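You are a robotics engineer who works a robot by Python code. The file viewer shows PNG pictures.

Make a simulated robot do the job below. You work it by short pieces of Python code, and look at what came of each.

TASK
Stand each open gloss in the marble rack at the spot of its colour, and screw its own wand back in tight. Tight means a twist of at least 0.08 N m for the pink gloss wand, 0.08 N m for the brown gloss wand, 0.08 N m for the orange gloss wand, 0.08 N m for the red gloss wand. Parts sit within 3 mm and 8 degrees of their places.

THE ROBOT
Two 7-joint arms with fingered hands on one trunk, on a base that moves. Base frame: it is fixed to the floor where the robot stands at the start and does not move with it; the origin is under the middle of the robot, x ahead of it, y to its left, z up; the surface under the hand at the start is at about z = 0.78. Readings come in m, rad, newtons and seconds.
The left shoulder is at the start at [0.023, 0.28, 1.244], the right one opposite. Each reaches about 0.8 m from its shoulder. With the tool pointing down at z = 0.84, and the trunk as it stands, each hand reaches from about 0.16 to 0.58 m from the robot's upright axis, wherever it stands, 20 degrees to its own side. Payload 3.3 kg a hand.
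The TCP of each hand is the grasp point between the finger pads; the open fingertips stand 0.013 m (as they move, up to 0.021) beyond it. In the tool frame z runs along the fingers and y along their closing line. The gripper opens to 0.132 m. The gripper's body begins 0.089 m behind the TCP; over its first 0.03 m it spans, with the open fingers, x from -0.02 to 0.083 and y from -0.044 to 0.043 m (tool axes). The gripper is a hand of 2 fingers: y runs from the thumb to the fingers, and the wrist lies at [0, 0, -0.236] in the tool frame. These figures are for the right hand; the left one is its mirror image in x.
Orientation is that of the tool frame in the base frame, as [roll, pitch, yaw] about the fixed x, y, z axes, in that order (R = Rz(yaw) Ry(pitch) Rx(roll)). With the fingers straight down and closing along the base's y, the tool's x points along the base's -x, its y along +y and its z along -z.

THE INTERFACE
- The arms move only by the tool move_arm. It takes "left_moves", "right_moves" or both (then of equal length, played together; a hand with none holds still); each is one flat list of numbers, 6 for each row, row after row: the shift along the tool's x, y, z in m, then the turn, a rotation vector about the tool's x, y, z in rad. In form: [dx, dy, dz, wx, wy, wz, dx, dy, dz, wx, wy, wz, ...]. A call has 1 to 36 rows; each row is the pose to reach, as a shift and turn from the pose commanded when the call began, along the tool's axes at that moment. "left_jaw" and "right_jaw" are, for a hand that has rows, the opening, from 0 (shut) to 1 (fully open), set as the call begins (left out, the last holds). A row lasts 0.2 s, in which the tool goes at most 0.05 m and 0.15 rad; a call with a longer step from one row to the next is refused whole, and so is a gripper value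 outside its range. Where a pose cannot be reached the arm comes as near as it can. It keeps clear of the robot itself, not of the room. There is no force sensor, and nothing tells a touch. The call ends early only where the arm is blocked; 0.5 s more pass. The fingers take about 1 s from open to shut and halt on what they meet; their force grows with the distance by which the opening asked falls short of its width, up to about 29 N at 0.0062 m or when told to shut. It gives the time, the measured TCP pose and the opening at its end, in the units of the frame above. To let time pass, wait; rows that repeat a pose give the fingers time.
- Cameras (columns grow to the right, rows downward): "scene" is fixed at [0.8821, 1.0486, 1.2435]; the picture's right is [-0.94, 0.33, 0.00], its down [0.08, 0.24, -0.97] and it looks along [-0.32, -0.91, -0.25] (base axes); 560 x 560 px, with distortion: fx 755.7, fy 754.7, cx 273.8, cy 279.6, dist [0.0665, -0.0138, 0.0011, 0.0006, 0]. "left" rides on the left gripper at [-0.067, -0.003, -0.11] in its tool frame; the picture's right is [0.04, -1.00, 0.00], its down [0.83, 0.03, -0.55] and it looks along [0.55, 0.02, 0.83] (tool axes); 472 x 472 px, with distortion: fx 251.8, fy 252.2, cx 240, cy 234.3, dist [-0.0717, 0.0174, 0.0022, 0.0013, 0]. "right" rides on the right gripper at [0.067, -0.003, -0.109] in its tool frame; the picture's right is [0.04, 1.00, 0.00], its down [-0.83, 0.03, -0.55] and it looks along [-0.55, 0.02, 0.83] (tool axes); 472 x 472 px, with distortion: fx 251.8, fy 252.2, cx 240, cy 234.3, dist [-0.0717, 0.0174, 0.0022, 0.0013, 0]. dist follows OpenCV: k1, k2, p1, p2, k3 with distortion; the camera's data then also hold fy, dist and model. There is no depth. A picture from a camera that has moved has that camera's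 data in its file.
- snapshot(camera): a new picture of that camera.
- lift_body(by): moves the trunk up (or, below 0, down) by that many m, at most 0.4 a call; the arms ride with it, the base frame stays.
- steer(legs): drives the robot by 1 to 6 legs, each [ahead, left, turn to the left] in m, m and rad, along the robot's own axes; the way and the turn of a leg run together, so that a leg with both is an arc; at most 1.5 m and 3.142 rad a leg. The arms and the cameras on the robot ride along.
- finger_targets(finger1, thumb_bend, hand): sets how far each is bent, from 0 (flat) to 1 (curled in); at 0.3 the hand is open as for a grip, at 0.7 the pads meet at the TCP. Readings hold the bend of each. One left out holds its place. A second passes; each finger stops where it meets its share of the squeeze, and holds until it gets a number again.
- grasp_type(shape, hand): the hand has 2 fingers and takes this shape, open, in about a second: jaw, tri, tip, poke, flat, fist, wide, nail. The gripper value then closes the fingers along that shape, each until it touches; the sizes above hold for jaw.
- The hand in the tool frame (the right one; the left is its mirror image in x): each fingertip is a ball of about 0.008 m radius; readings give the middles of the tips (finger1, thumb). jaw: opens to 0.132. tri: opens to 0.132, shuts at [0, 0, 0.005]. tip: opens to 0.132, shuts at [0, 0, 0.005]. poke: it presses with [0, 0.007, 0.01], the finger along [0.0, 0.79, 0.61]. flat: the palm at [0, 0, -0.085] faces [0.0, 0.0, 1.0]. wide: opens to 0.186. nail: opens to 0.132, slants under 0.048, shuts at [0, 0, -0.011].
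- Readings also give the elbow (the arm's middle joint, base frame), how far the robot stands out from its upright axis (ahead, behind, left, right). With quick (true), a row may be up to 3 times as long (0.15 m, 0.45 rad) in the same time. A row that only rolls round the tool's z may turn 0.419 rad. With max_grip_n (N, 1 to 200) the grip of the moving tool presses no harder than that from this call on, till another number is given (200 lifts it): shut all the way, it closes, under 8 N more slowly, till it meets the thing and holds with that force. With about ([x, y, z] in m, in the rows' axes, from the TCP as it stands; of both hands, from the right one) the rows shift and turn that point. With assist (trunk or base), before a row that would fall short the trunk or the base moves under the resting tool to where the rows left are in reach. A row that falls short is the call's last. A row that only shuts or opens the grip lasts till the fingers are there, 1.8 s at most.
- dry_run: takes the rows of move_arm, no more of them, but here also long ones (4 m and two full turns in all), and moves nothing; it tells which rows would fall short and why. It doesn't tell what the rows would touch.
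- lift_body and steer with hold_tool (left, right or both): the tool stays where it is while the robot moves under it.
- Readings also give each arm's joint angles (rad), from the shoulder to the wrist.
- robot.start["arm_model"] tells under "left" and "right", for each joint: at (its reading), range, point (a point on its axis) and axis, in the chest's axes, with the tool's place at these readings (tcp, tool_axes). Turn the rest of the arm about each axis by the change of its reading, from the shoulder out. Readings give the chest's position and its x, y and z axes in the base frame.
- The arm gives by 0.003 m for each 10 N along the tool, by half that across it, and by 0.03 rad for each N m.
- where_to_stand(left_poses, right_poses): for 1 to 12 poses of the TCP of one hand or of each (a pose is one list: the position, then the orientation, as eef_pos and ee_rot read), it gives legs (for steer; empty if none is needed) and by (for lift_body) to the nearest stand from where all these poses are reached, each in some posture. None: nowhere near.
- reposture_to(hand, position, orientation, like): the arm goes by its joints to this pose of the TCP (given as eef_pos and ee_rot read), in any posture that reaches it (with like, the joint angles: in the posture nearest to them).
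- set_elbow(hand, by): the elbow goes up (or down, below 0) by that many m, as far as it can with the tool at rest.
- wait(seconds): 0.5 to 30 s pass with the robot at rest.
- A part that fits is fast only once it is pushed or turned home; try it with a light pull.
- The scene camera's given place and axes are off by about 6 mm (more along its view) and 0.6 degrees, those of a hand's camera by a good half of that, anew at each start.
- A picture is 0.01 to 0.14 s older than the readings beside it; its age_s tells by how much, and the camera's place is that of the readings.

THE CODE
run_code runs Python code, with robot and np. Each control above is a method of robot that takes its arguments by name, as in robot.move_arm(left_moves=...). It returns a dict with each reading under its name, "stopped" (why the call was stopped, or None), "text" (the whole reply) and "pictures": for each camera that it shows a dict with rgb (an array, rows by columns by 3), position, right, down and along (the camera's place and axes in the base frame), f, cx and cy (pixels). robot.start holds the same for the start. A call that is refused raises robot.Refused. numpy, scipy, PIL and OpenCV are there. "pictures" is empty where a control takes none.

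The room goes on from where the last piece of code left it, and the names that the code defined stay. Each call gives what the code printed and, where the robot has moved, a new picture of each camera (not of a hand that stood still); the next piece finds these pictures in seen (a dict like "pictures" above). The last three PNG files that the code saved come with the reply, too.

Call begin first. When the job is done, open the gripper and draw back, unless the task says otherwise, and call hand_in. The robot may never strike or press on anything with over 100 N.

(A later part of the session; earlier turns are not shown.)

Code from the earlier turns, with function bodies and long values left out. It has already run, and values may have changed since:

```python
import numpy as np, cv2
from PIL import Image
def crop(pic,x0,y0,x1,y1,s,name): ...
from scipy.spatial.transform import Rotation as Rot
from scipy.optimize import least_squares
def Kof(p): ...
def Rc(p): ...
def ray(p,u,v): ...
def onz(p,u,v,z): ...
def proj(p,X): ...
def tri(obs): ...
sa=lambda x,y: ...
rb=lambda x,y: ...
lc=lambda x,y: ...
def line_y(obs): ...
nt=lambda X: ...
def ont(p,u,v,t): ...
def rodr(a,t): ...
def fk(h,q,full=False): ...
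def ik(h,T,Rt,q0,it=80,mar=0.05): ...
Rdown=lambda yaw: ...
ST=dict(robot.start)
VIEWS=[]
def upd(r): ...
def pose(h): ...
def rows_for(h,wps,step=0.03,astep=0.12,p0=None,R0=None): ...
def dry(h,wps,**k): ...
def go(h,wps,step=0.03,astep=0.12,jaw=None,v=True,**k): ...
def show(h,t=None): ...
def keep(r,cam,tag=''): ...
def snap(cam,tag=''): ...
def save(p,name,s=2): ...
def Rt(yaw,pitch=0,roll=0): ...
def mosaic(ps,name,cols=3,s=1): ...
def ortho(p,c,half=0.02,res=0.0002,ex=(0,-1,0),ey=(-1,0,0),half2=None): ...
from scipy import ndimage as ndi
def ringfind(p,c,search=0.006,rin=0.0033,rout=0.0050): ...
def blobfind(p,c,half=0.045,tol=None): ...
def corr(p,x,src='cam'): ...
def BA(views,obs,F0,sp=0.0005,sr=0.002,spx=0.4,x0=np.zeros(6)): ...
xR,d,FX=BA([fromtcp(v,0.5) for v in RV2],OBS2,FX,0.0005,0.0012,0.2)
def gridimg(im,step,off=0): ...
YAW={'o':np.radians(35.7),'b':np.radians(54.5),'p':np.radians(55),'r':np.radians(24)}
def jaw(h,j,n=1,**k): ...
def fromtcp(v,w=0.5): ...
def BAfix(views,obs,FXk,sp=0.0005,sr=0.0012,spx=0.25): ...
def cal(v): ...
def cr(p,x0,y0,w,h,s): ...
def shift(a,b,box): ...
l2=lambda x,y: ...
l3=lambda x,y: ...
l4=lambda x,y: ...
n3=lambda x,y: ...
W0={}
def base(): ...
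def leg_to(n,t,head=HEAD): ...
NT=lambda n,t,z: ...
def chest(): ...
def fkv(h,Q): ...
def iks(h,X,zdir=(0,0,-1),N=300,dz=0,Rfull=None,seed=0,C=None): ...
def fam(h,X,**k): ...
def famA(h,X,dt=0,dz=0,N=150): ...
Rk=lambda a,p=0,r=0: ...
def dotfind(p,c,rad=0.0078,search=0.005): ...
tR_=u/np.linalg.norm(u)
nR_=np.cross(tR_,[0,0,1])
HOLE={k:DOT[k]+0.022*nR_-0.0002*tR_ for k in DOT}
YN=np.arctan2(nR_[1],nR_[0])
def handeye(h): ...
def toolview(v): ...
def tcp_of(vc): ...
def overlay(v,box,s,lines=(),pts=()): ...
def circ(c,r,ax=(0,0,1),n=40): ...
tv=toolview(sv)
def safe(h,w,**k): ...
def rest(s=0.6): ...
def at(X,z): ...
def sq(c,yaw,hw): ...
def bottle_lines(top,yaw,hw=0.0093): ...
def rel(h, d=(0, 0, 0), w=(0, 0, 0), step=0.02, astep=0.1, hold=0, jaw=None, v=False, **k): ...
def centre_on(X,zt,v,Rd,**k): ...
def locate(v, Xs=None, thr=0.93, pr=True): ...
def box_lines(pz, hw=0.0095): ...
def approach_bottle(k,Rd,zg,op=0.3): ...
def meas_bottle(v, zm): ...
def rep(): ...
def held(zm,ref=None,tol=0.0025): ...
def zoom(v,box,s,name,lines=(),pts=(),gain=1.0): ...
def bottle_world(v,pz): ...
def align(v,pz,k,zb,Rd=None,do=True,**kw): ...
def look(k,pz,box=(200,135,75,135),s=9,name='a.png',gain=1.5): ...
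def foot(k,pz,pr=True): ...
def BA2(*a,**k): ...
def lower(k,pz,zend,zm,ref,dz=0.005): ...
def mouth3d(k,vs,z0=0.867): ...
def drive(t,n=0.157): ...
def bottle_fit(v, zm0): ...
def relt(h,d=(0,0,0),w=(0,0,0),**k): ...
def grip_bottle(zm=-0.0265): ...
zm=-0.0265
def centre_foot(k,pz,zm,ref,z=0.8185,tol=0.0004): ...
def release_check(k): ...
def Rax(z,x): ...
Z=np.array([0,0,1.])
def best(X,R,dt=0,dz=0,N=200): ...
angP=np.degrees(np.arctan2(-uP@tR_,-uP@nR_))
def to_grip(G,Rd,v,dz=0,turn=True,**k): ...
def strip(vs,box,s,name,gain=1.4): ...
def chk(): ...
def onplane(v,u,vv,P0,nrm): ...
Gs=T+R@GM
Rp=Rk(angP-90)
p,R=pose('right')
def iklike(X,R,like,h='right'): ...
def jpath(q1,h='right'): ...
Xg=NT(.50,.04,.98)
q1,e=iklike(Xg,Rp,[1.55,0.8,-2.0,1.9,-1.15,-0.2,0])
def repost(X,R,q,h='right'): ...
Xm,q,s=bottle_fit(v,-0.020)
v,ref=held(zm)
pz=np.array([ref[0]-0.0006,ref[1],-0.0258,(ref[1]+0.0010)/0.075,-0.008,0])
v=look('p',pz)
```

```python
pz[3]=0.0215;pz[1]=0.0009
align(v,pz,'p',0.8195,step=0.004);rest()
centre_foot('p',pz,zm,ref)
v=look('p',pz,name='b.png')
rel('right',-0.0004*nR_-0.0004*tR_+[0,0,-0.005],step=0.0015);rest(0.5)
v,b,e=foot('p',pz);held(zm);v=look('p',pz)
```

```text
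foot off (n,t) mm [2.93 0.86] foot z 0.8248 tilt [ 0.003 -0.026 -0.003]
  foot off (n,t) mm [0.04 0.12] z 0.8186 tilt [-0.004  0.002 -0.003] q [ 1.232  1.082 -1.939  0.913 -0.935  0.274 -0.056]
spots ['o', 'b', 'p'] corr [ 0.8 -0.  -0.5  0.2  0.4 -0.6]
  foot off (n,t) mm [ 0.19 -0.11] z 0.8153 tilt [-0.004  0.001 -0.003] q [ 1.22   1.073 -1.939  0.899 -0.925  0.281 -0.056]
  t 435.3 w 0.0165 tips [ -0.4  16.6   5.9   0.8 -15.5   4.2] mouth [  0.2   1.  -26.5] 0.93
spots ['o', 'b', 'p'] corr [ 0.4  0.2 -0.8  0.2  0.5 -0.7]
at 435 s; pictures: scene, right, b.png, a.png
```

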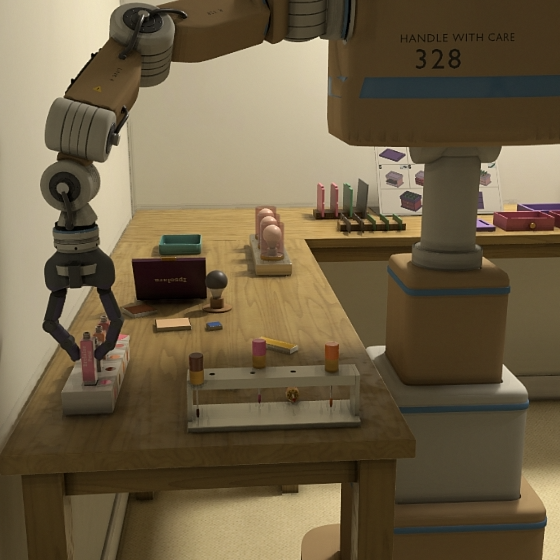

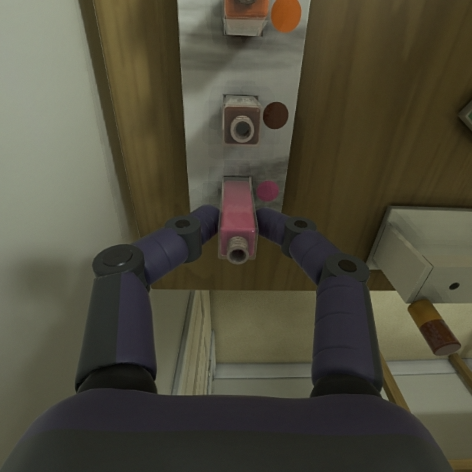

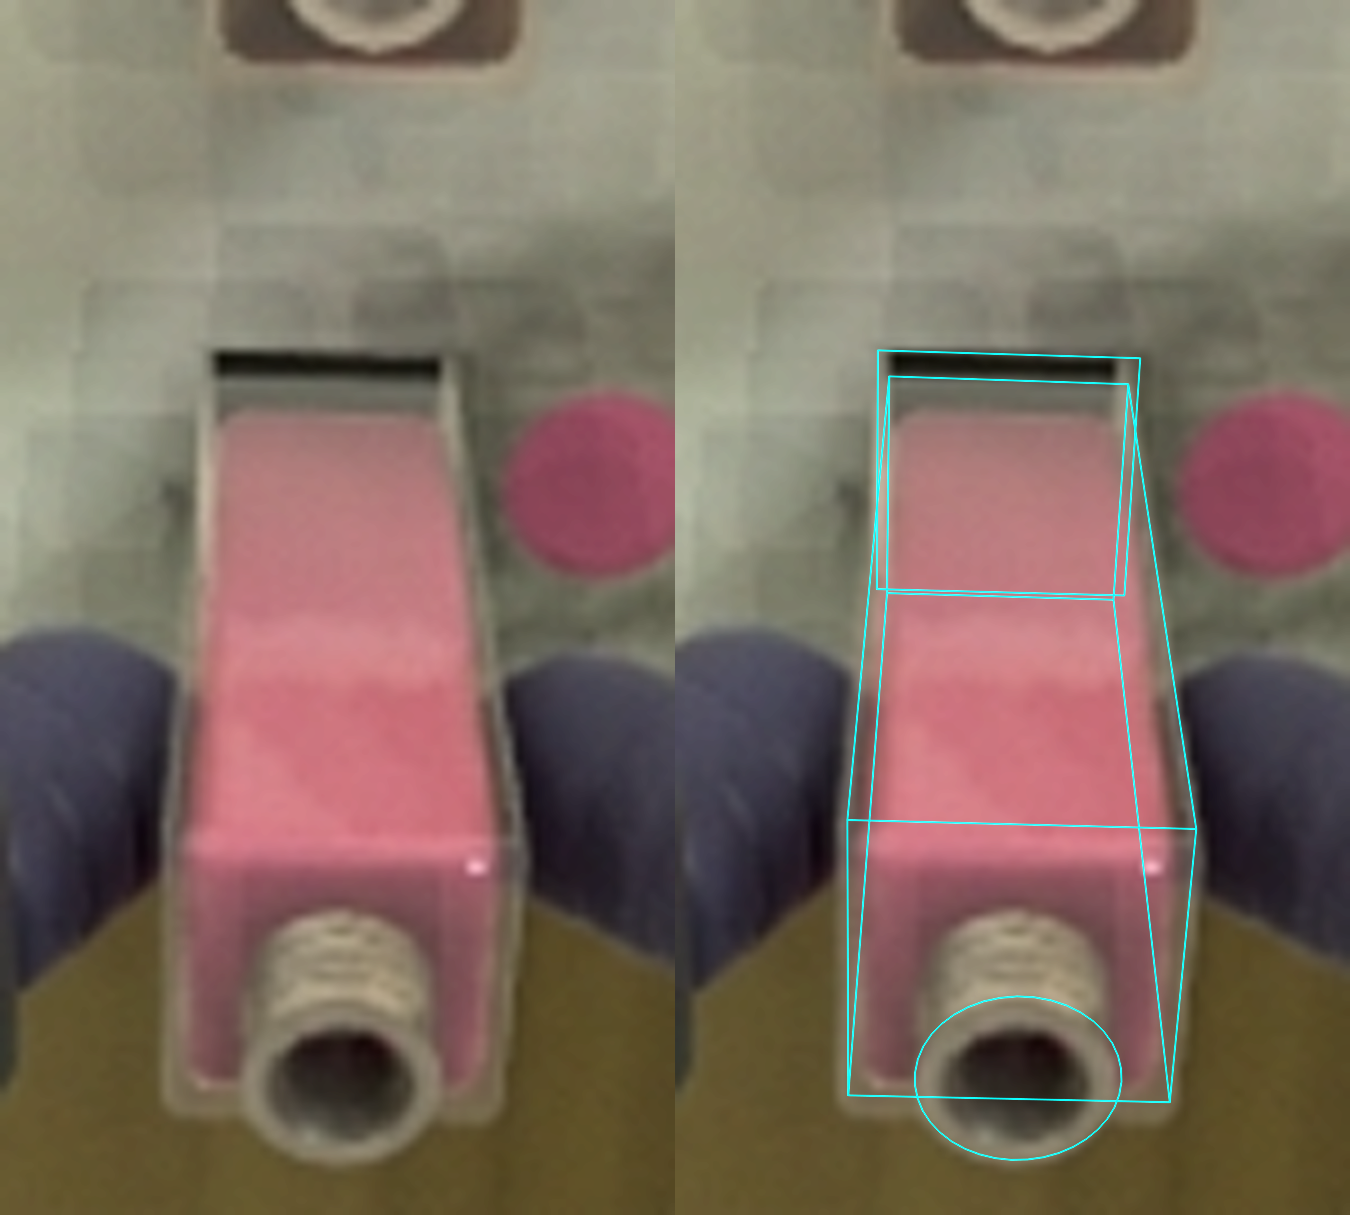

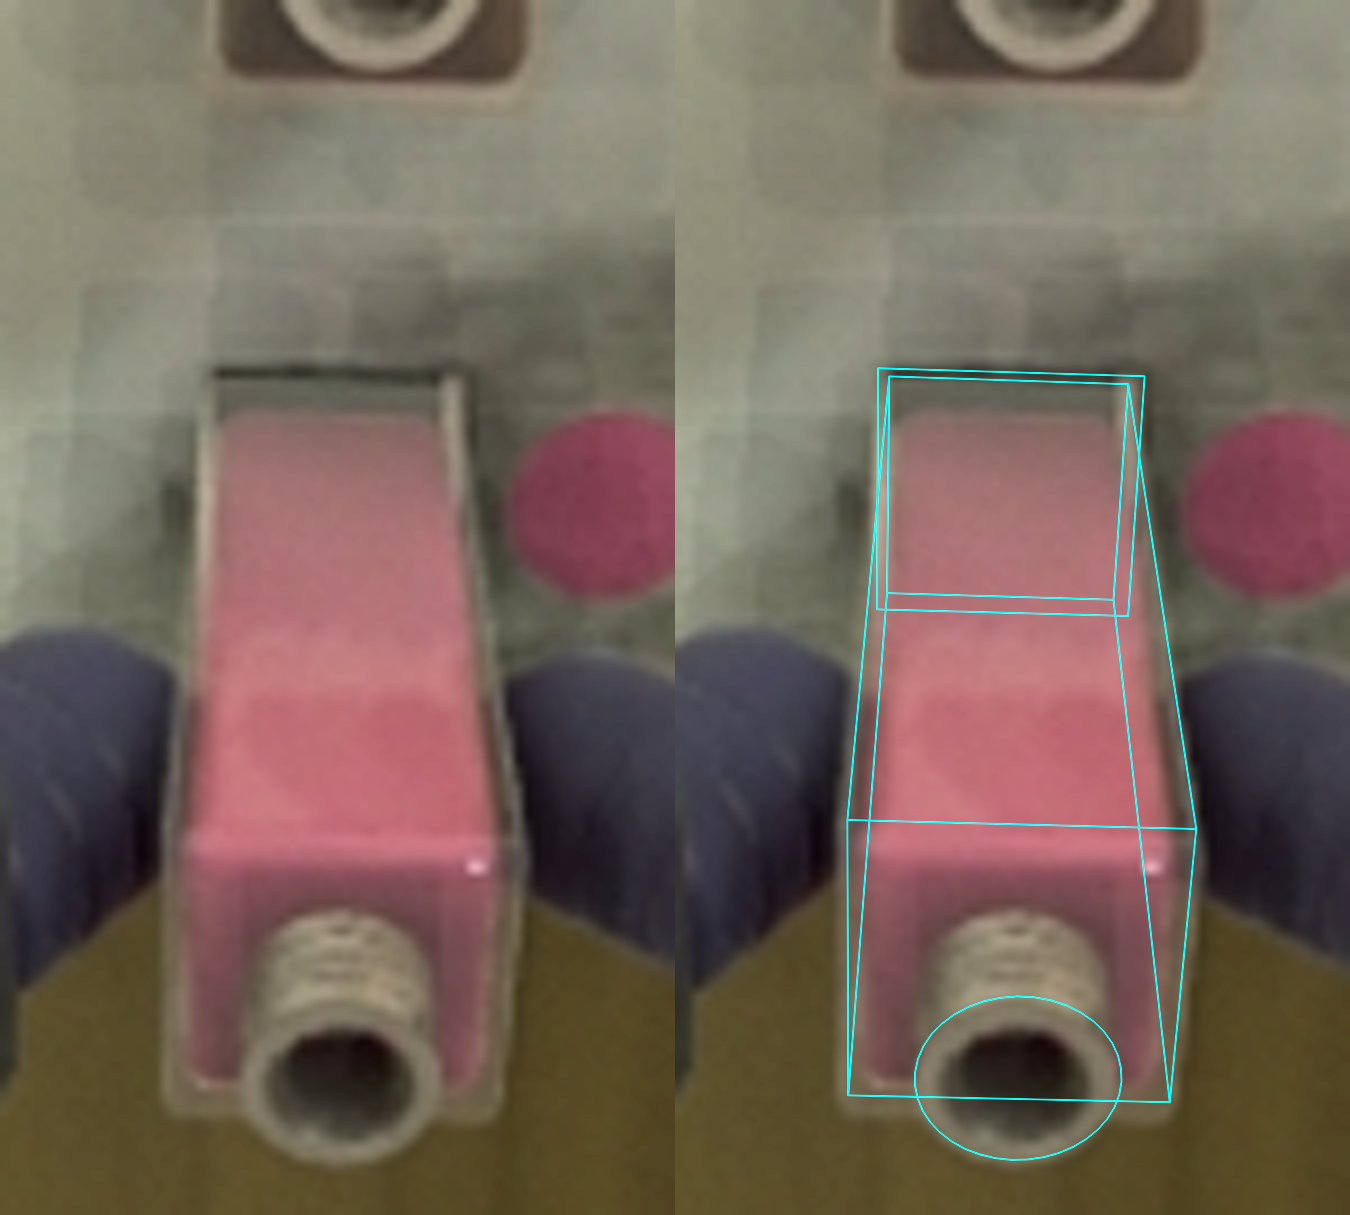

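```python
rel('right',[0,0,-0.003],step=0.001);rest(0.5)
lower('p',pz,0.7915,zm,ref)
release_check('p')
n0=len(VIEWS)
for w in [[(NT(.74,.22,.95),Rk(-90)),(NT(.60,.30,.945),Rk(-90))],[(NT(.56,.30,.94),Rk(0))],[(NT(.45,.28,.94),Rk(0))],[(NT(.47,.27,.94),Rk(-90))],[(NT(.47,.28,.94),Rk(-170))]]:
    safe('right',w,jaw=0.6);rest();snap('right','wands')
WV=VIEWS[n0:];mosaic(WV,'a.png')
```

```text
foot off (n,t) mm [0.64 0.02] z 0.8121 tilt [-0.005  0.    -0.004] q [ 1.211  1.066 -1.941  0.885 -0.918  0.288 -0.058]
   mouth [  0.7   0.8 -26.5] 0.0165
  foot off (n,t) mm [-0.59  0.49] z 0.8069 tilt [-0.005  0.    -0.005] q [ 1.196  1.054 -1.939  0.869 -0.906  0.293 -0.054]
   mouth [  0.2   0.8 -26.5] 0.0166
  foot off (n,t) mm [-0.17 -0.18] z 0.8021 tilt [-0.004  0.    -0.004] q [ 1.175  1.038 -1.939  0.843 -0.888  0.304 -0.054]
   mouth [  0.8   0.8 -26.5] 0.0166
  foot off (n,t) mm [ 0.31 -0.27] z 0.7970 tilt [-0.004  0.001 -0.003] q [ 1.161  1.026 -1.941  0.822 -0.878  0.316 -0.058]
   mouth [  1.    0.8 -26.5] 0.0166
  foot off (n,t) mm [0.26 0.44] z 0.7924 tilt [-0.004  0.001 -0.003] q [ 1.145  1.009 -1.944  0.794 -0.866  0.328 -0.058]
   mouth [  0.4   0.8 -26.5] 0.0166
  foot off (n,t) mm [0.62 0.12] z 0.7912 tilt [-0.003  0.001 -0.004] q [ 1.141  1.007 -1.944  0.787 -0.862  0.332 -0.058]
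   mouth [  0.7   0.8 -26.5] 0.0166
no spots
spots ['o', 'b', 'p'] corr [ 1.  -0.1  0.1  0.1  0.1 -0.1]
right [0.7957 0.0241 0.9016] [-3.139 -0.006 -3.053] w 0.0348 q [ 1.22  1.18 -1.69  1.04 -1.11  0.11  1.1 ]  perr(mm) [-0.7  1.6 -0.5] rerr [-0.003  0.006  0.005]
spots ['r', 'o', 'p'] corr [ 0.5 -0.9 -0.9  0.   0.1  0.2]
  ring 0.93  ring 0.92  ring 0.89 mouth [0.796  0.0235 0.8662] off hole (n,t) mm [ 0.45 -0.15] [0.0005, 0.0003, 0.0002]
right [0.6569 0.1262 0.9434] [-3.135 -0.003 -1.843] w 0.079 q [ 1.48  0.99 -1.81  1.48 -1.25 -0.03  0.5 ]  perr(mm) [-1.7 -1.4 -1.6] rerr [-0.005 -0.006 -0.007]
right [0.6213 0.1387 0.9395] [ 3.14   0.003 -0.262] w 0.079 q [ 1.58  0.9  -2.    1.57 -1.15  0.01 -0.92]  perr(mm) [ 1.3  0.3 -0.5] rerr [-0.001  0.003  0.003]
right [0.5109 0.1493 0.9393] [ 3.14  -0.001 -0.265] w 0.079 q [ 1.55  0.71 -1.94  1.78 -1.2  -0.1  -0.52]  perr(mm) [ 2.2  0.6 -0.7] rerr [-0.002 -0.001  0.   ]
right [0.5236 0.1342 0.9398] [ 3.139  0.001 -1.835] w 0.079 q [ 1.49  0.79 -1.84  1.82 -1.26 -0.14  1.01]  perr(mm) [-1.7  0.5 -0.2] rerr [0.002 0.002 0.001]
right [0.5288 0.1416 0.9394] [3.141 0.005 3.043] w 0.079 q [ 1.51  0.77 -1.85  1.78 -1.26 -0.12  2.4 ]  perr(mm) [ 0.8 -1.7 -0.6] rerr [ 0.    -0.005 -0.008]
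at 469 s; pictures: scene, right, a.png
```

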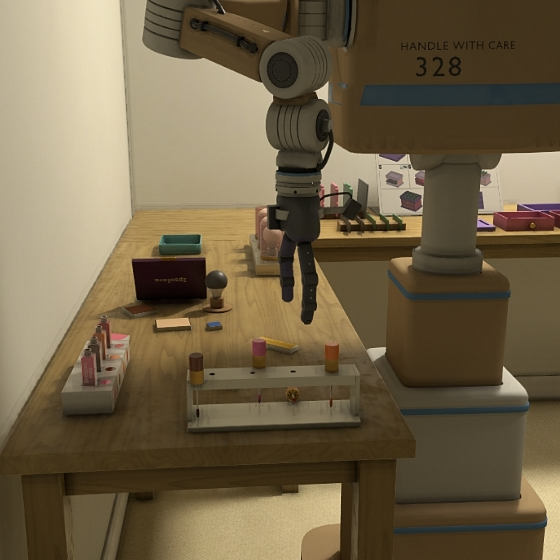

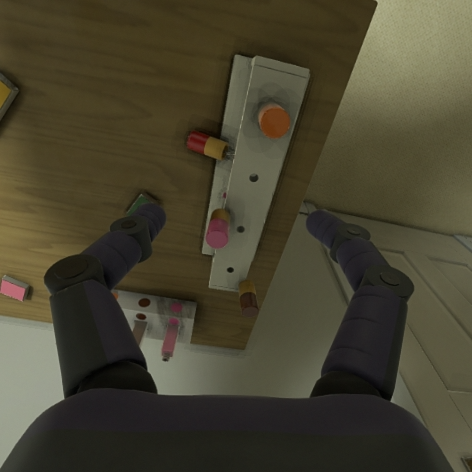

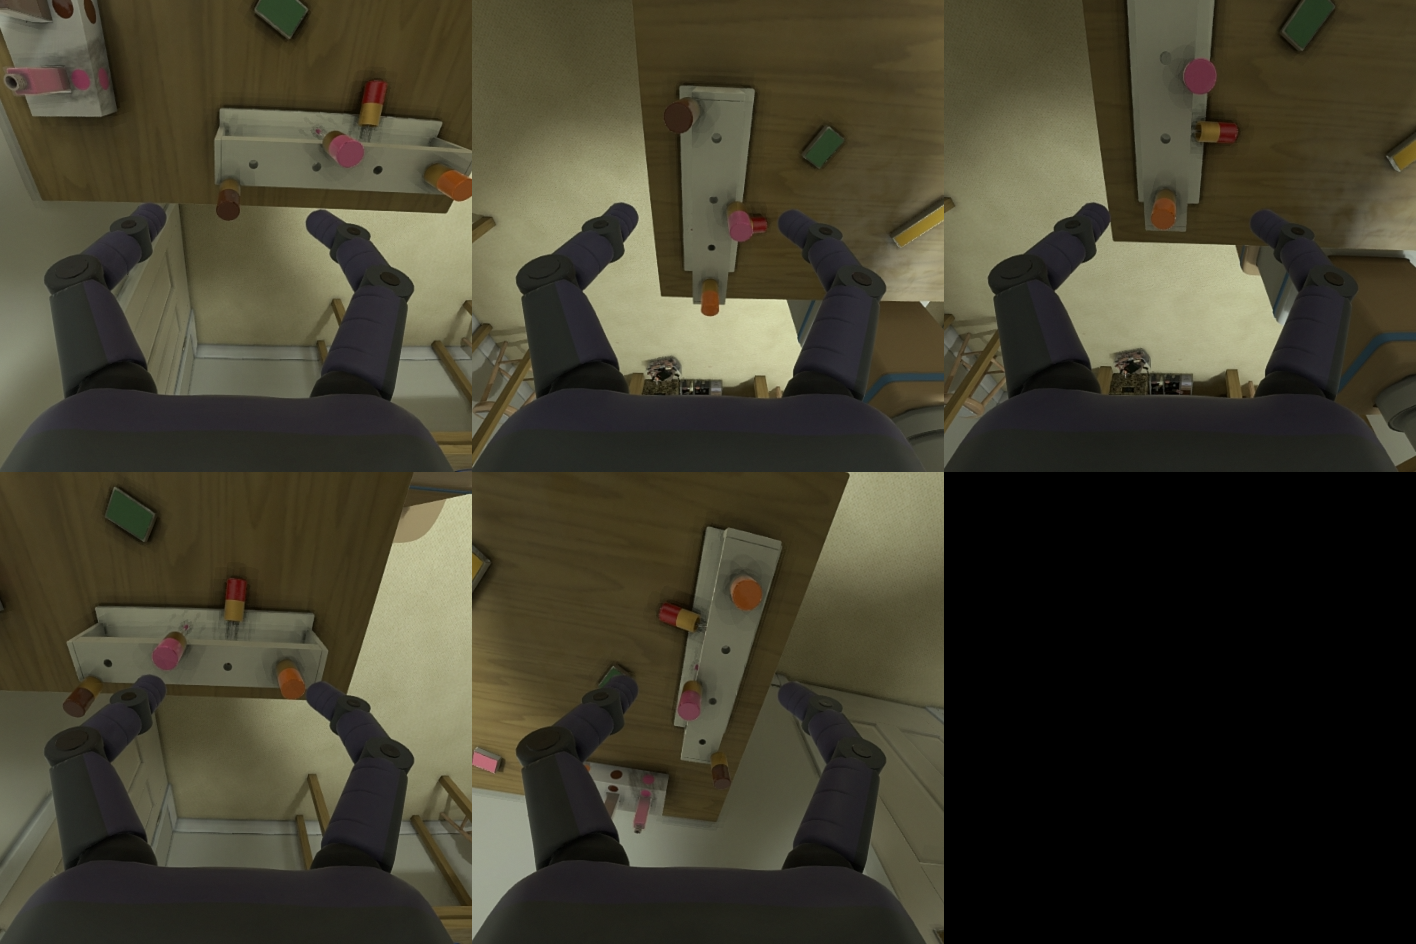

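```python
def holefind(p,c,rad=0.0036,search=0.005):
    res=0.0001;im,X=ortho(p,c,search+rad+0.003,res);g=im.astype(np.float32).mean(2)
    n=int((rad+0.002)/res);yy,xx=np.mgrid[-n:n+1,-n:n+1]*res;r=np.hypot(xx,yy)
    T=cv2.GaussianBlur((r>rad).astype(np.float32),(0,0),4);mask=(r<rad+0.002).astype(np.float32)
    g=np.maximum(g,0.72*np.median(g))
    m=cv2.matchTemplate(g,T,cv2.TM_CCOEFF_NORMED,mask=mask);m[~np.isfinite(m)]=0
    j,i=np.unravel_index(np.argmax(m),m.shape);return proj(p,X[j+n,i+n]),m.max(),X[j+n,i+n]
SH={k:W0[k] for k in ['h2','h3','h4']}
WC=[cal(v) for v in WV];ob=[]
for i,v in enumerate(WC):
    s=''
    for k in SH:
        uv,q,X=holefind(v,SH[k]);s+=' %s %.2f'%(k,q)
        if q>0.85: ob.append((i,k,uv))
    print(i,s)
WC,d,SH=BA2(WC,ob,SH);print(d*1e3,{k:nt(SH[k]) for k in SH})
rows=[np.hstack([np.clip(gridimg(ortho(v,W0[k],0.014,0.0001,-tR_,-nR_)[0]*1.5,50),0,255).astype(np.uint8) for v in WC]) for k in ['otop','ptop','btop']]
Image.fromarray(np.vstack(rows)).save('a.png')
# side views from the low poses
side=[v for v in VIEWS if v['cam']=='right' and abs(v['tR'][2,2]+0.707)<0.03 and v['tR'][2,0]<-0.6];print(len(side))
Image.fromarray(np.vstack([cr(side[-1],210,150,190,130,7)[:700],cr(side[-2],240,190,190,145,7)])).save('b.png')
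```

```text
0  h2 0.80 h3 0.85 h4 0.86
1  h2 0.79 h3 0.86 h4 0.84
2  h2 0.86 h3 0.74 h4 0.00
3  h2 0.82 h3 0.65 h4 0.82
4  h2 0.87 h3 0.78 h4 0.76
[[ 0.1281  0.0895 -0.0146 -0.1148  0.1769  0.0828]
 [ 0.066  -0.1419 -0.0194  0.2053  0.0952  0.0119]
 [ 0.0888 -0.0108  0.0026  0.0121  0.1088  0.0427]
 [-0.      0.      0.     -0.     -0.     -0.    ]
 [ 0.0888  0.0108 -0.0023 -0.0139  0.1197  0.0277]] {'h2': array([0.4761, 0.2945, 0.8498]), 'h3': array([0.5302, 0.2957, 0.8473]), 'h4': array([0.5853, 0.2975, 0.8438])}
9
at 469 s; pictures: a.png, b.png
```

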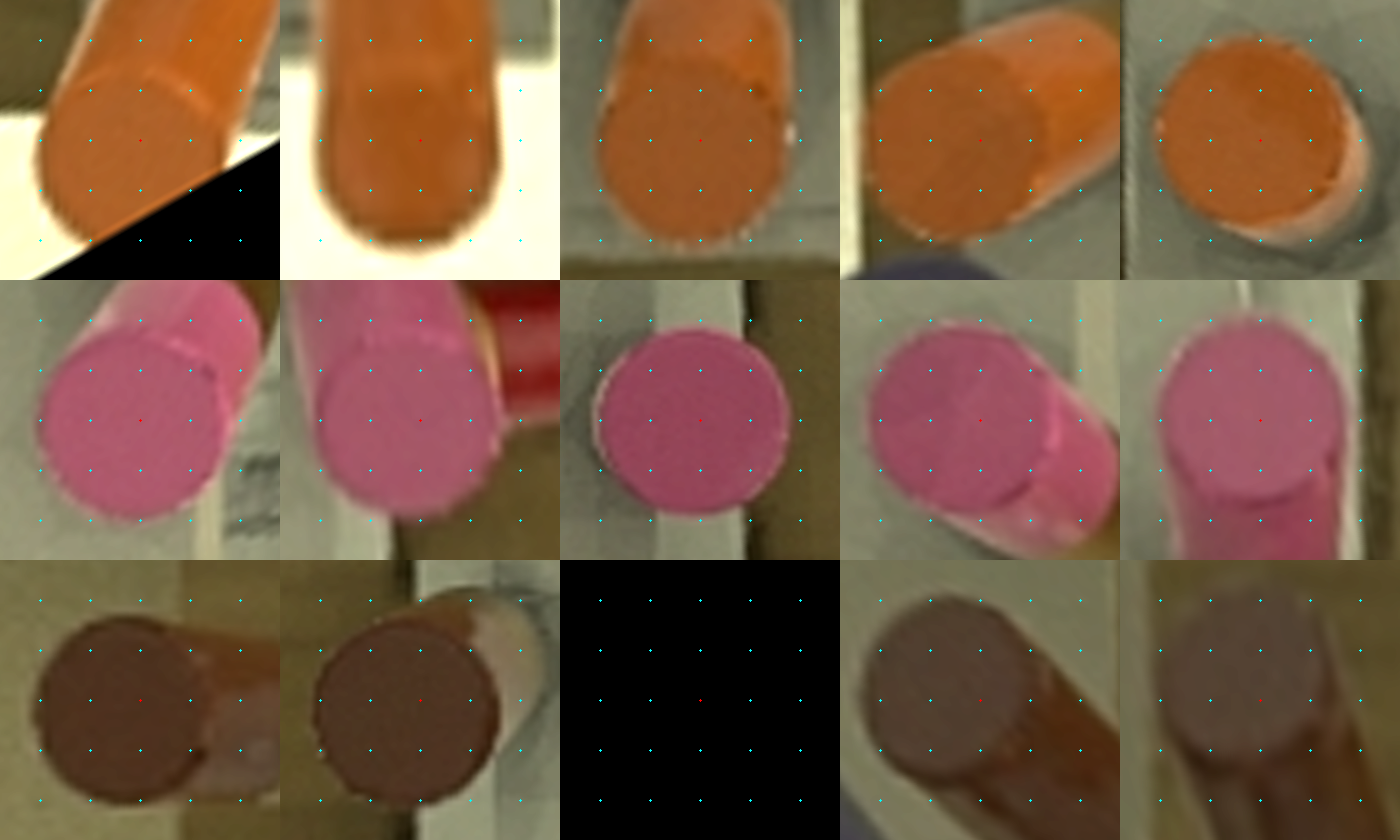

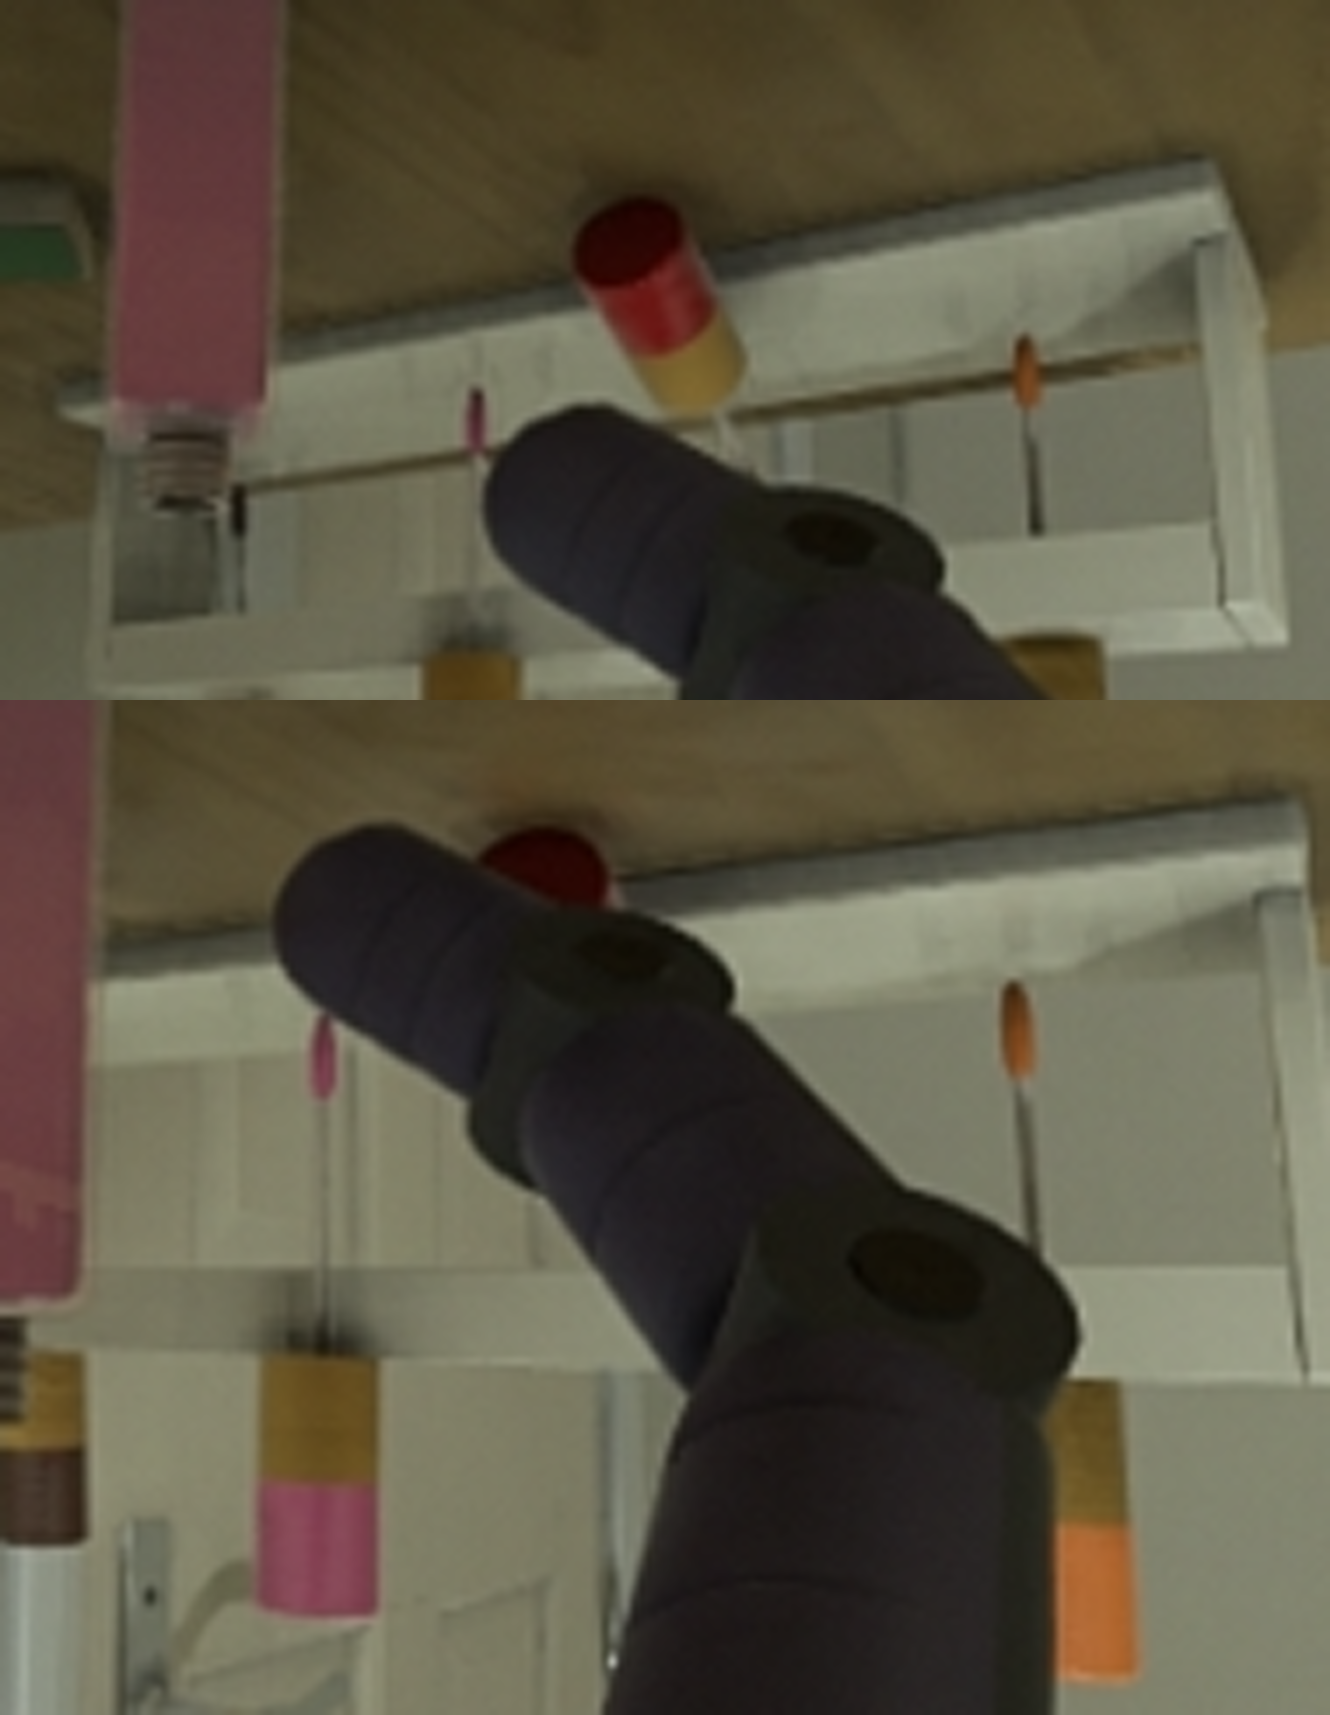

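```python
CR,CH,CL,AL=0.0094,0.0185,0.0365,0.0845   # cap radius, coloured length, cap length, top to applicator middle
def wdir(s,ax0):
    ax0=np.array(ax0,float);a=np.cross(ax0,[0,1,0.01]);a/=np.linalg.norm(a);b=np.cross(ax0,a);d=ax0+s[3]*a+s[4]*b;return d/np.linalg.norm(d)
def outline(v,top,d,n=48,L=CH):
    a=np.cross(d,[0.05,1,0.013]);a/=np.linalg.norm(a);b=np.cross(d,a);t=np.arange(n)*2*np.pi/n;ring=CR*(np.cos(t)[:,None]*a+np.sin(t)[:,None]*b);nr=ring/CR
    cam=np.array(v['position']);face=lambda c:((cam-(c+ring))*nr).sum(1)>0
    topvis=(cam-top)@d<0
    pts=[top+ring[i] for i in range(n) if face(top)[i]!=topvis]+[top+d*L+ring[i] for i in range(n) if face(top+d*L)[i]]
    w=cam-top;w-=d*(w@d);D=np.linalg.norm(w);w/=D;u=np.cross(d,w);c=CR/D
    for sg in (1,-1):
        for f in np.linspace(0.1,0.9,6): pts.append(top+d*L*f+CR*(c*w+sg*np.sqrt(1-c*c)*u))
    return np.array(pts)
def capfit(v,top0,d0,app=None,sd=(0.004,0.004,0.004,0.03,0.03),iters=4,rng=(5,3,2,1.5)):
    f=np.asarray(v['rgb']).astype(np.float32)+6;ch=f/f.sum(2,keepdims=True);ch=np.dstack([ch,0.04*np.log(f.sum(2))])
    s=np.r_[top0,0,0];s0=s.copy()
    for it in range(iters):
        d=wdir(s,d0);Pts=outline(v,s[:3],d);uv=proj(v,Pts)
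        hull=cv2.convexHull(uv.astype(np.float32))[:,0];cen=hull.mean(0)
        N=[]
        for q in uv:
            e=np.roll(hull,-1,0)-hull;L2=(e*e).sum(1).clip(1e-9);tt=(((q-hull)*e).sum(1)/L2).clip(0,1);j=np.argmin(np.linalg.norm(hull+tt[:,None]*e-q,axis=1));nn=np.array([e[j,1],-e[j,0]])/np.sqrt(L2[j]);N.append(nn*np.sign(nn@(q-cen)))
        N=np.array(N);r=rng[min(it,len(rng)-1)];ts=np.arange(-r,r+.01,.1)
        S=uv[:,None]+ts[None,:,None]*N[:,None]
        smp=lambda S:np.stack([ndi.map_coordinates(ch[...,c],[S[...,1],S[...,0]],order=1) for c in range(4)],-1)
        g=np.linalg.norm(smp(S+0.8*N[:,None])-smp(S-0.8*N[:,None]),axis=-1)
        gm=g.max(1,keepdims=True);wg=np.clip(g-0.7*gm,0,None);off=(wg*ts).sum(1)/wg.sum(1).clip(1e-9);wt=np.clip(gm[:,0]/0.08,0,1)
        tgt=uv+off[:,None]*N;loc=Pts-s[:3];al=loc@d;rad=loc-al[:,None]*d
        def res(z):
            dd=wdir(z,d0);rr=rad-np.outer(rad@dd,dd);u=proj(v,z[:3]+al[:,None]*dd+rr)
            r_=list(wt*((u-tgt)*N).sum(1)/0.5)
            if app is not None: r_+=list((proj(v,z[:3]+AL*dd)-app)/0.15)
            return np.r_[r_,(z-s0)/np.array(sd)]
        o=least_squares(res,s,loss='soft_l1',x_scale=[1e-3]*3+[0.01]*2);s=o.x
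    return s[:3],wdir(s,d0),float(np.median(np.abs(o.fun[:len(uv)]))*0.5)
def wand_lines(top,d):
    return [circ(top,CR,d),circ(top+d*CH,CR,d),circ(top+d*CL,CR,d),np.array([top+d*CL,top+d*(AL-0.006)]),circ(top+d*AL,0.002,d)]
WT={}
for k,ids in [('o',[2,3,4]),('p',[0,1,2,3,4]),('b',[0,1,3])]:
    r_=[capfit(WC[i],at(W0[k+'top'],0.885)+0.001*tR_,-Z,sd=(.003,.003,.0005,.02,.02)) for i in ids]
    for a in r_: print(k,nt(a[0]),nt(a[1]),round(a[2],2))
    WT[k]=np.mean([a[0] for a in r_],0)
Rw=Rk(-90)
safe('right',[(at(WT['o'],.92),Rw)],jaw=0.28);rest()
v=cal(snap('right'));X,d,e=capfit(v,WT['o'],-Z,sd=(.003,.003,.0005,.005,.005));print(X,e)
centre_on(X,0.885,v,Rw,step=0.01);rest()
v=snap('right');tv=toolview(v);X,d,e=capfit(tv,np.array([0,0,0.0]),Z,sd=(.003,.003,.002,.005,.005));print(X,d,e)
zoom(tv,(195,140,85,130),8,'a.png',wand_lines(X,d),gain=1.5)
```

```text
code69:12: RuntimeWarning: invalid value encountered in sqrt
  for f in np.linspace(0.1,0.9,6): pts.append(top+d*L*f+CR*(c*w+sg*np.sqrt(1-c*c)*u))
Traceback (most recent call last):
  File "code69", line 40, in <module>
    r_=[capfit(WC[i],at(W0[k+'top'],0.885)+0.001*tR_,-Z,sd=(.003,.003,.0005,.02,.02)) for i in ids]
        ~~~~~~^^^^^^^^^^^^^^^^^^^^^^^^^^^^^^^^^^^^^^^^^^^^^^^^^^^^^^^^^^^^^^^^^^^^^^^
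  File "code69", line 34, in capfit
    o=least_squares(res,s,loss='soft_l1',x_scale=[1e-3]*3+[0.01]*2);s=o.x
ValueError: Residuals are not finite in the initial point.
at 469 s; pictures: none, as the robot has not moved
```

```python
def outline(v,top,d,n=48,L=CH):
    a=np.cross(d,[0.05,1,0.013]);a/=np.linalg.norm(a);b=np.cross(d,a);t=np.arange(n)*2*np.pi/n;ring=CR*(np.cos(t)[:,None]*a+np.sin(t)[:,None]*b);nr=ring/CR
    cam=np.array(v['position']);face=lambda c:((cam-(c+ring))*nr).sum(1)>0
    topvis=(cam-top)@d<0;f0=face(top);f1=face(top+d*L)
    pts=[top+ring[i] for i in range(n) if f0[i]!=topvis]+[top+d*L+ring[i] for i in range(n) if f1[i]]
    w=cam-top;w-=d*(w@d);D=np.linalg.norm(w);w/=D;u=np.cross(d,w);c=CR/D
    if c<0.8:
      for sg in (1,-1):
        for f in np.linspace(0.1,0.9,6): pts.append(top+d*L*f+CR*(c*w+sg*np.sqrt(1-c*c)*u))
    return np.array(pts)
WT={}
for k,ids in [('o',[2,3,4]),('p',[0,1,2,3,4]),('b',[0,1,3])]:
    r_=[capfit(WC[i],at(W0[k+'top'],0.885)+0.001*tR_,-Z,sd=(.003,.003,.0005,.02,.02)) for i in ids]
    for a in r_: print(k,nt(a[0]),nt(a[1]),round(a[2],2))
    WT[k]=np.mean([a[0] for a in r_],0)
Rw=Rk(-90)
safe('right',[(at(WT['o'],.92),Rw)],jaw=0.28);rest()
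v=cal(snap('right'));X,d,e=capfit(v,WT['o'],-Z,sd=(.003,.003,.0005,.005,.005));print(X,e)
assert np.linalg.norm(X-WT['o'])<0.004
centre_on(X,0.885,v,Rw,step=0.01);rest()
v=snap('right');tv=toolview(v);X,d,e=capfit(tv,np.array([0,0,0.0]),Z,sd=(.003,.003,.002,.005,.005));print(X,d,e)
zoom(tv,(195,140,85,130),8,'a.png',wand_lines(X,d),gain=1.5)
```

```text
o [0.4227 0.2937 0.8845] [-0.0027  0.0014 -1.    ] 0.18
o [0.4228 0.295  0.8849] [ 0.0108 -0.0155 -0.9998] 0.38
o [0.4237 0.2936 0.8846] [ 0.0891  0.0921 -0.9918] 0.1
p [0.5207 0.2726 0.8851] [ 0.0345 -0.0029 -0.9994] 0.11
p [0.5221 0.273  0.8869] [ 0.0348  0.0163 -0.9993] 0.19
p [0.5211 0.2723 0.8857] [-0.0002  0.0105 -0.9999] 0.24
p [0.5215 0.2737 0.885 ] [-0.0084 -0.0074 -0.9999] 0.08
p [0.522  0.2727 0.8849] [-0.0016  0.0025 -1.    ] 0.12
b [0.6054 0.3217 0.8846] [ 0.0171  0.0065 -0.9998] 0.21
b [0.6053 0.323  0.8836] [-0.0742  0.0961 -0.9926] 0.21
b [0.607  0.3242 0.8836] [ 0.02   -0.0317 -0.9993] 0.27
right [0.4845 0.1699 0.9221] [-3.141  0.005 -1.837] w 0.0377 q [ 1.57  0.57 -2.02  1.69 -1.11 -0.07  1.1 ]  perr(mm) [-2.   0.4  2.1] rerr [ 0.005 -0.002 -0.001]
[0.4857 0.1696 0.8847] 0.2530675448994406
shift mm [  1.   -1.5 -36.5] turn [-0.0035  0.0006  0.0007]
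[-0.0006 -0.0015  0.0007] [ 0.0007 -0.0007  1.    ] 0.23096378296075903
at 475 s; pictures: scene, right, a.png
```

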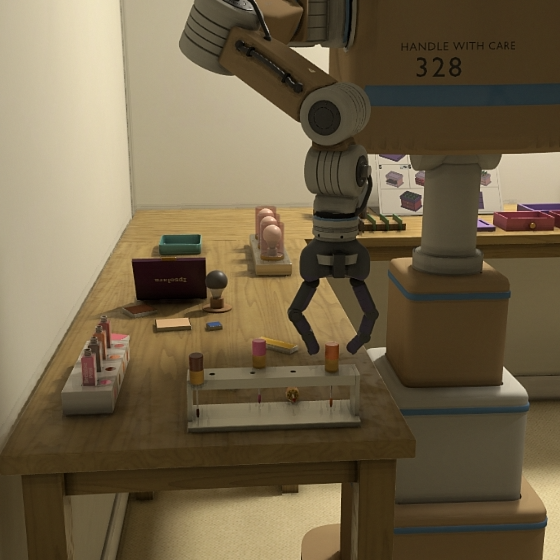

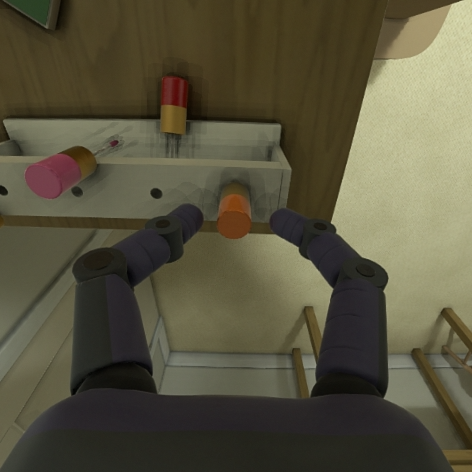

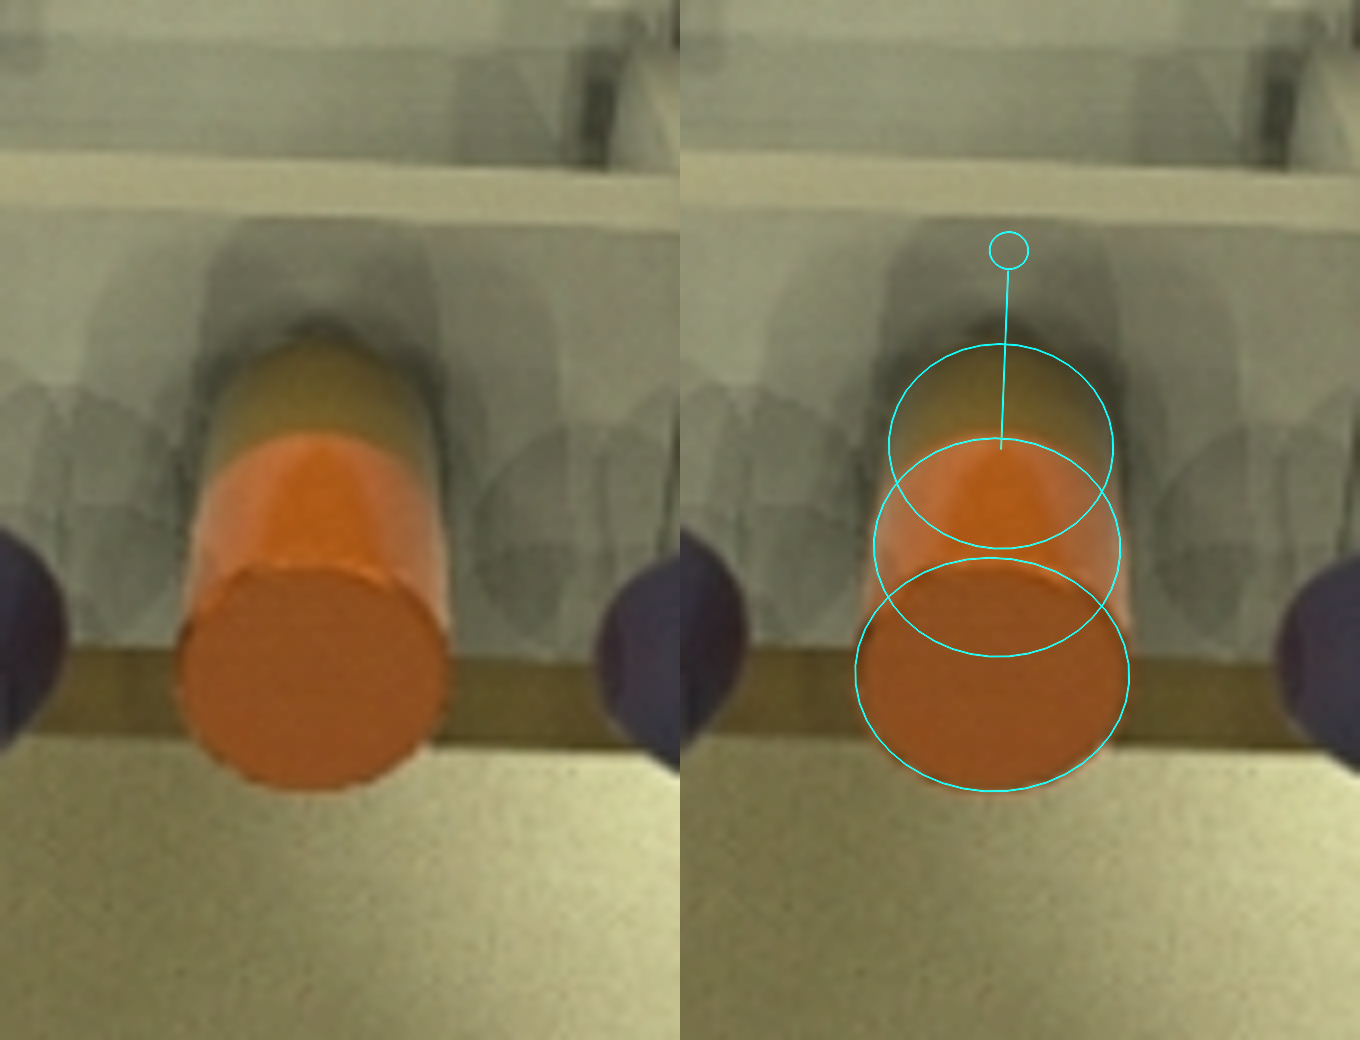

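```python
CH,CL=0.0195,0.037
def capnow(X0,sd=(.003,.003,.002,.005,.005),d0=Z,pr=True,app=None):
    v=snap('right');X,d,e=capfit(toolview(v),np.array(X0,float),d0,sd=sd,app=app)
    if pr: print('  t %.1f w %.4f'%(ST['time_s'],ST['right_gripper_width']),'tips',np.round(np.ravel(ST['right_fingertips'])*1e3,1),'top',np.round(X*1e3,1),'dir',np.round(d[:2],3),'e %.2f'%e)
    return v,X,d
def centre_cap(X,zt=-0.010,tolx=0.0006,toly=0.0005,d0=Z):
    tgt=np.array([0,-0.0005,0.005])-np.array(d0)*(0.005-zt)
    for i in range(7):
        e=X-tgt
        if i and abs(e[0])<tolx and abs(e[1])<toly and abs(e[2])<0.0015: return v,X
        relt('right',e*(1 if i==0 else 0.7),step=0.004);rest(0.5);v,X,d=capnow(tgt+(0 if i==0 else 0.3)*e,d0=d0)
    print('not centred');return v,X
v,X=centre_cap(X);vs=[v]
jaw('right',0.2);rest(0.5);jaw('right',0.0,max_grip_n=6);rest(0.5)
SDH=(.002,.002,.002,.03,.03)
v,X,d=capnow(X,SDH);vs.append(v)
rel('right',(0,0,0.003));rest(1);v,X,d=capnow(X,SDH);vs.append(v)
for i in range(2):
    rest(3);v,X,d=capnow(X,SDH);vs.append(v)
strip(vs,(200,165,72,95),4,'a.png')
```

```text
t 475.9 w 0.0377 tips [ -0.5  25.4   5.2   0.5 -27.2   5.4] top [ -0.5   0.5 -10.3] dir [ 0.002 -0.001] e 0.23
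  t 476.9 w 0.0377 tips [ -0.5  25.4   5.2   0.5 -27.2   5.4] top [  0.6  -0.3 -10.8] dir [ 0.001 -0.   ] e 0.18
  t 477.9 w 0.0377 tips [ -0.5  25.4   5.2   0.5 -27.2   5.4] top [ 0.5 -1.1 -9.8] dir [0.001 0.001] e 0.22
  t 479.0 w 0.0377 tips [ -0.5  25.4   5.2   0.5 -27.2   5.4] top [-1. -1. -9.] dir [0.001 0.001] e 0.20
  t 479.9 w 0.0377 tips [ -0.5  25.4   5.2   0.5 -27.2   5.4] top [-0.8 -0.8 -9.4] dir [ 0.001 -0.001] e 0.17
  t 480.9 w 0.0377 tips [ -0.5  25.4   5.2   0.5 -27.2   5.4] top [-0.1 -0.6 -9.3] dir [0.001 0.   ] e 0.27
  t 484.2 w 0.0159 tips [ -0.4  15.8   5.3  -0.8 -15.    4.4] top [  7.4   0.1 -17.4] dir [-0.143  0.013] e 0.24
  t 485.7 w 0.0159 tips [ -0.4  15.8   5.3  -0.8 -15.    4.4] top [  8.5  -0.  -18.5] dir [-0.175  0.021] e 0.19
  t 488.7 w 0.0159 tips [ -0.4  15.8   5.3  -0.8 -15.    4.4] top [  8.7   0.  -18.8] dir [-0.18   0.021] e 0.19
  t 491.7 w 0.0159 tips [ -0.4  15.8   5.3  -0.8 -15.    4.4] top [  8.7  -0.  -18.8] dir [-0.18   0.024] e 0.21
at 492 s; pictures: scene, right, a.png
```

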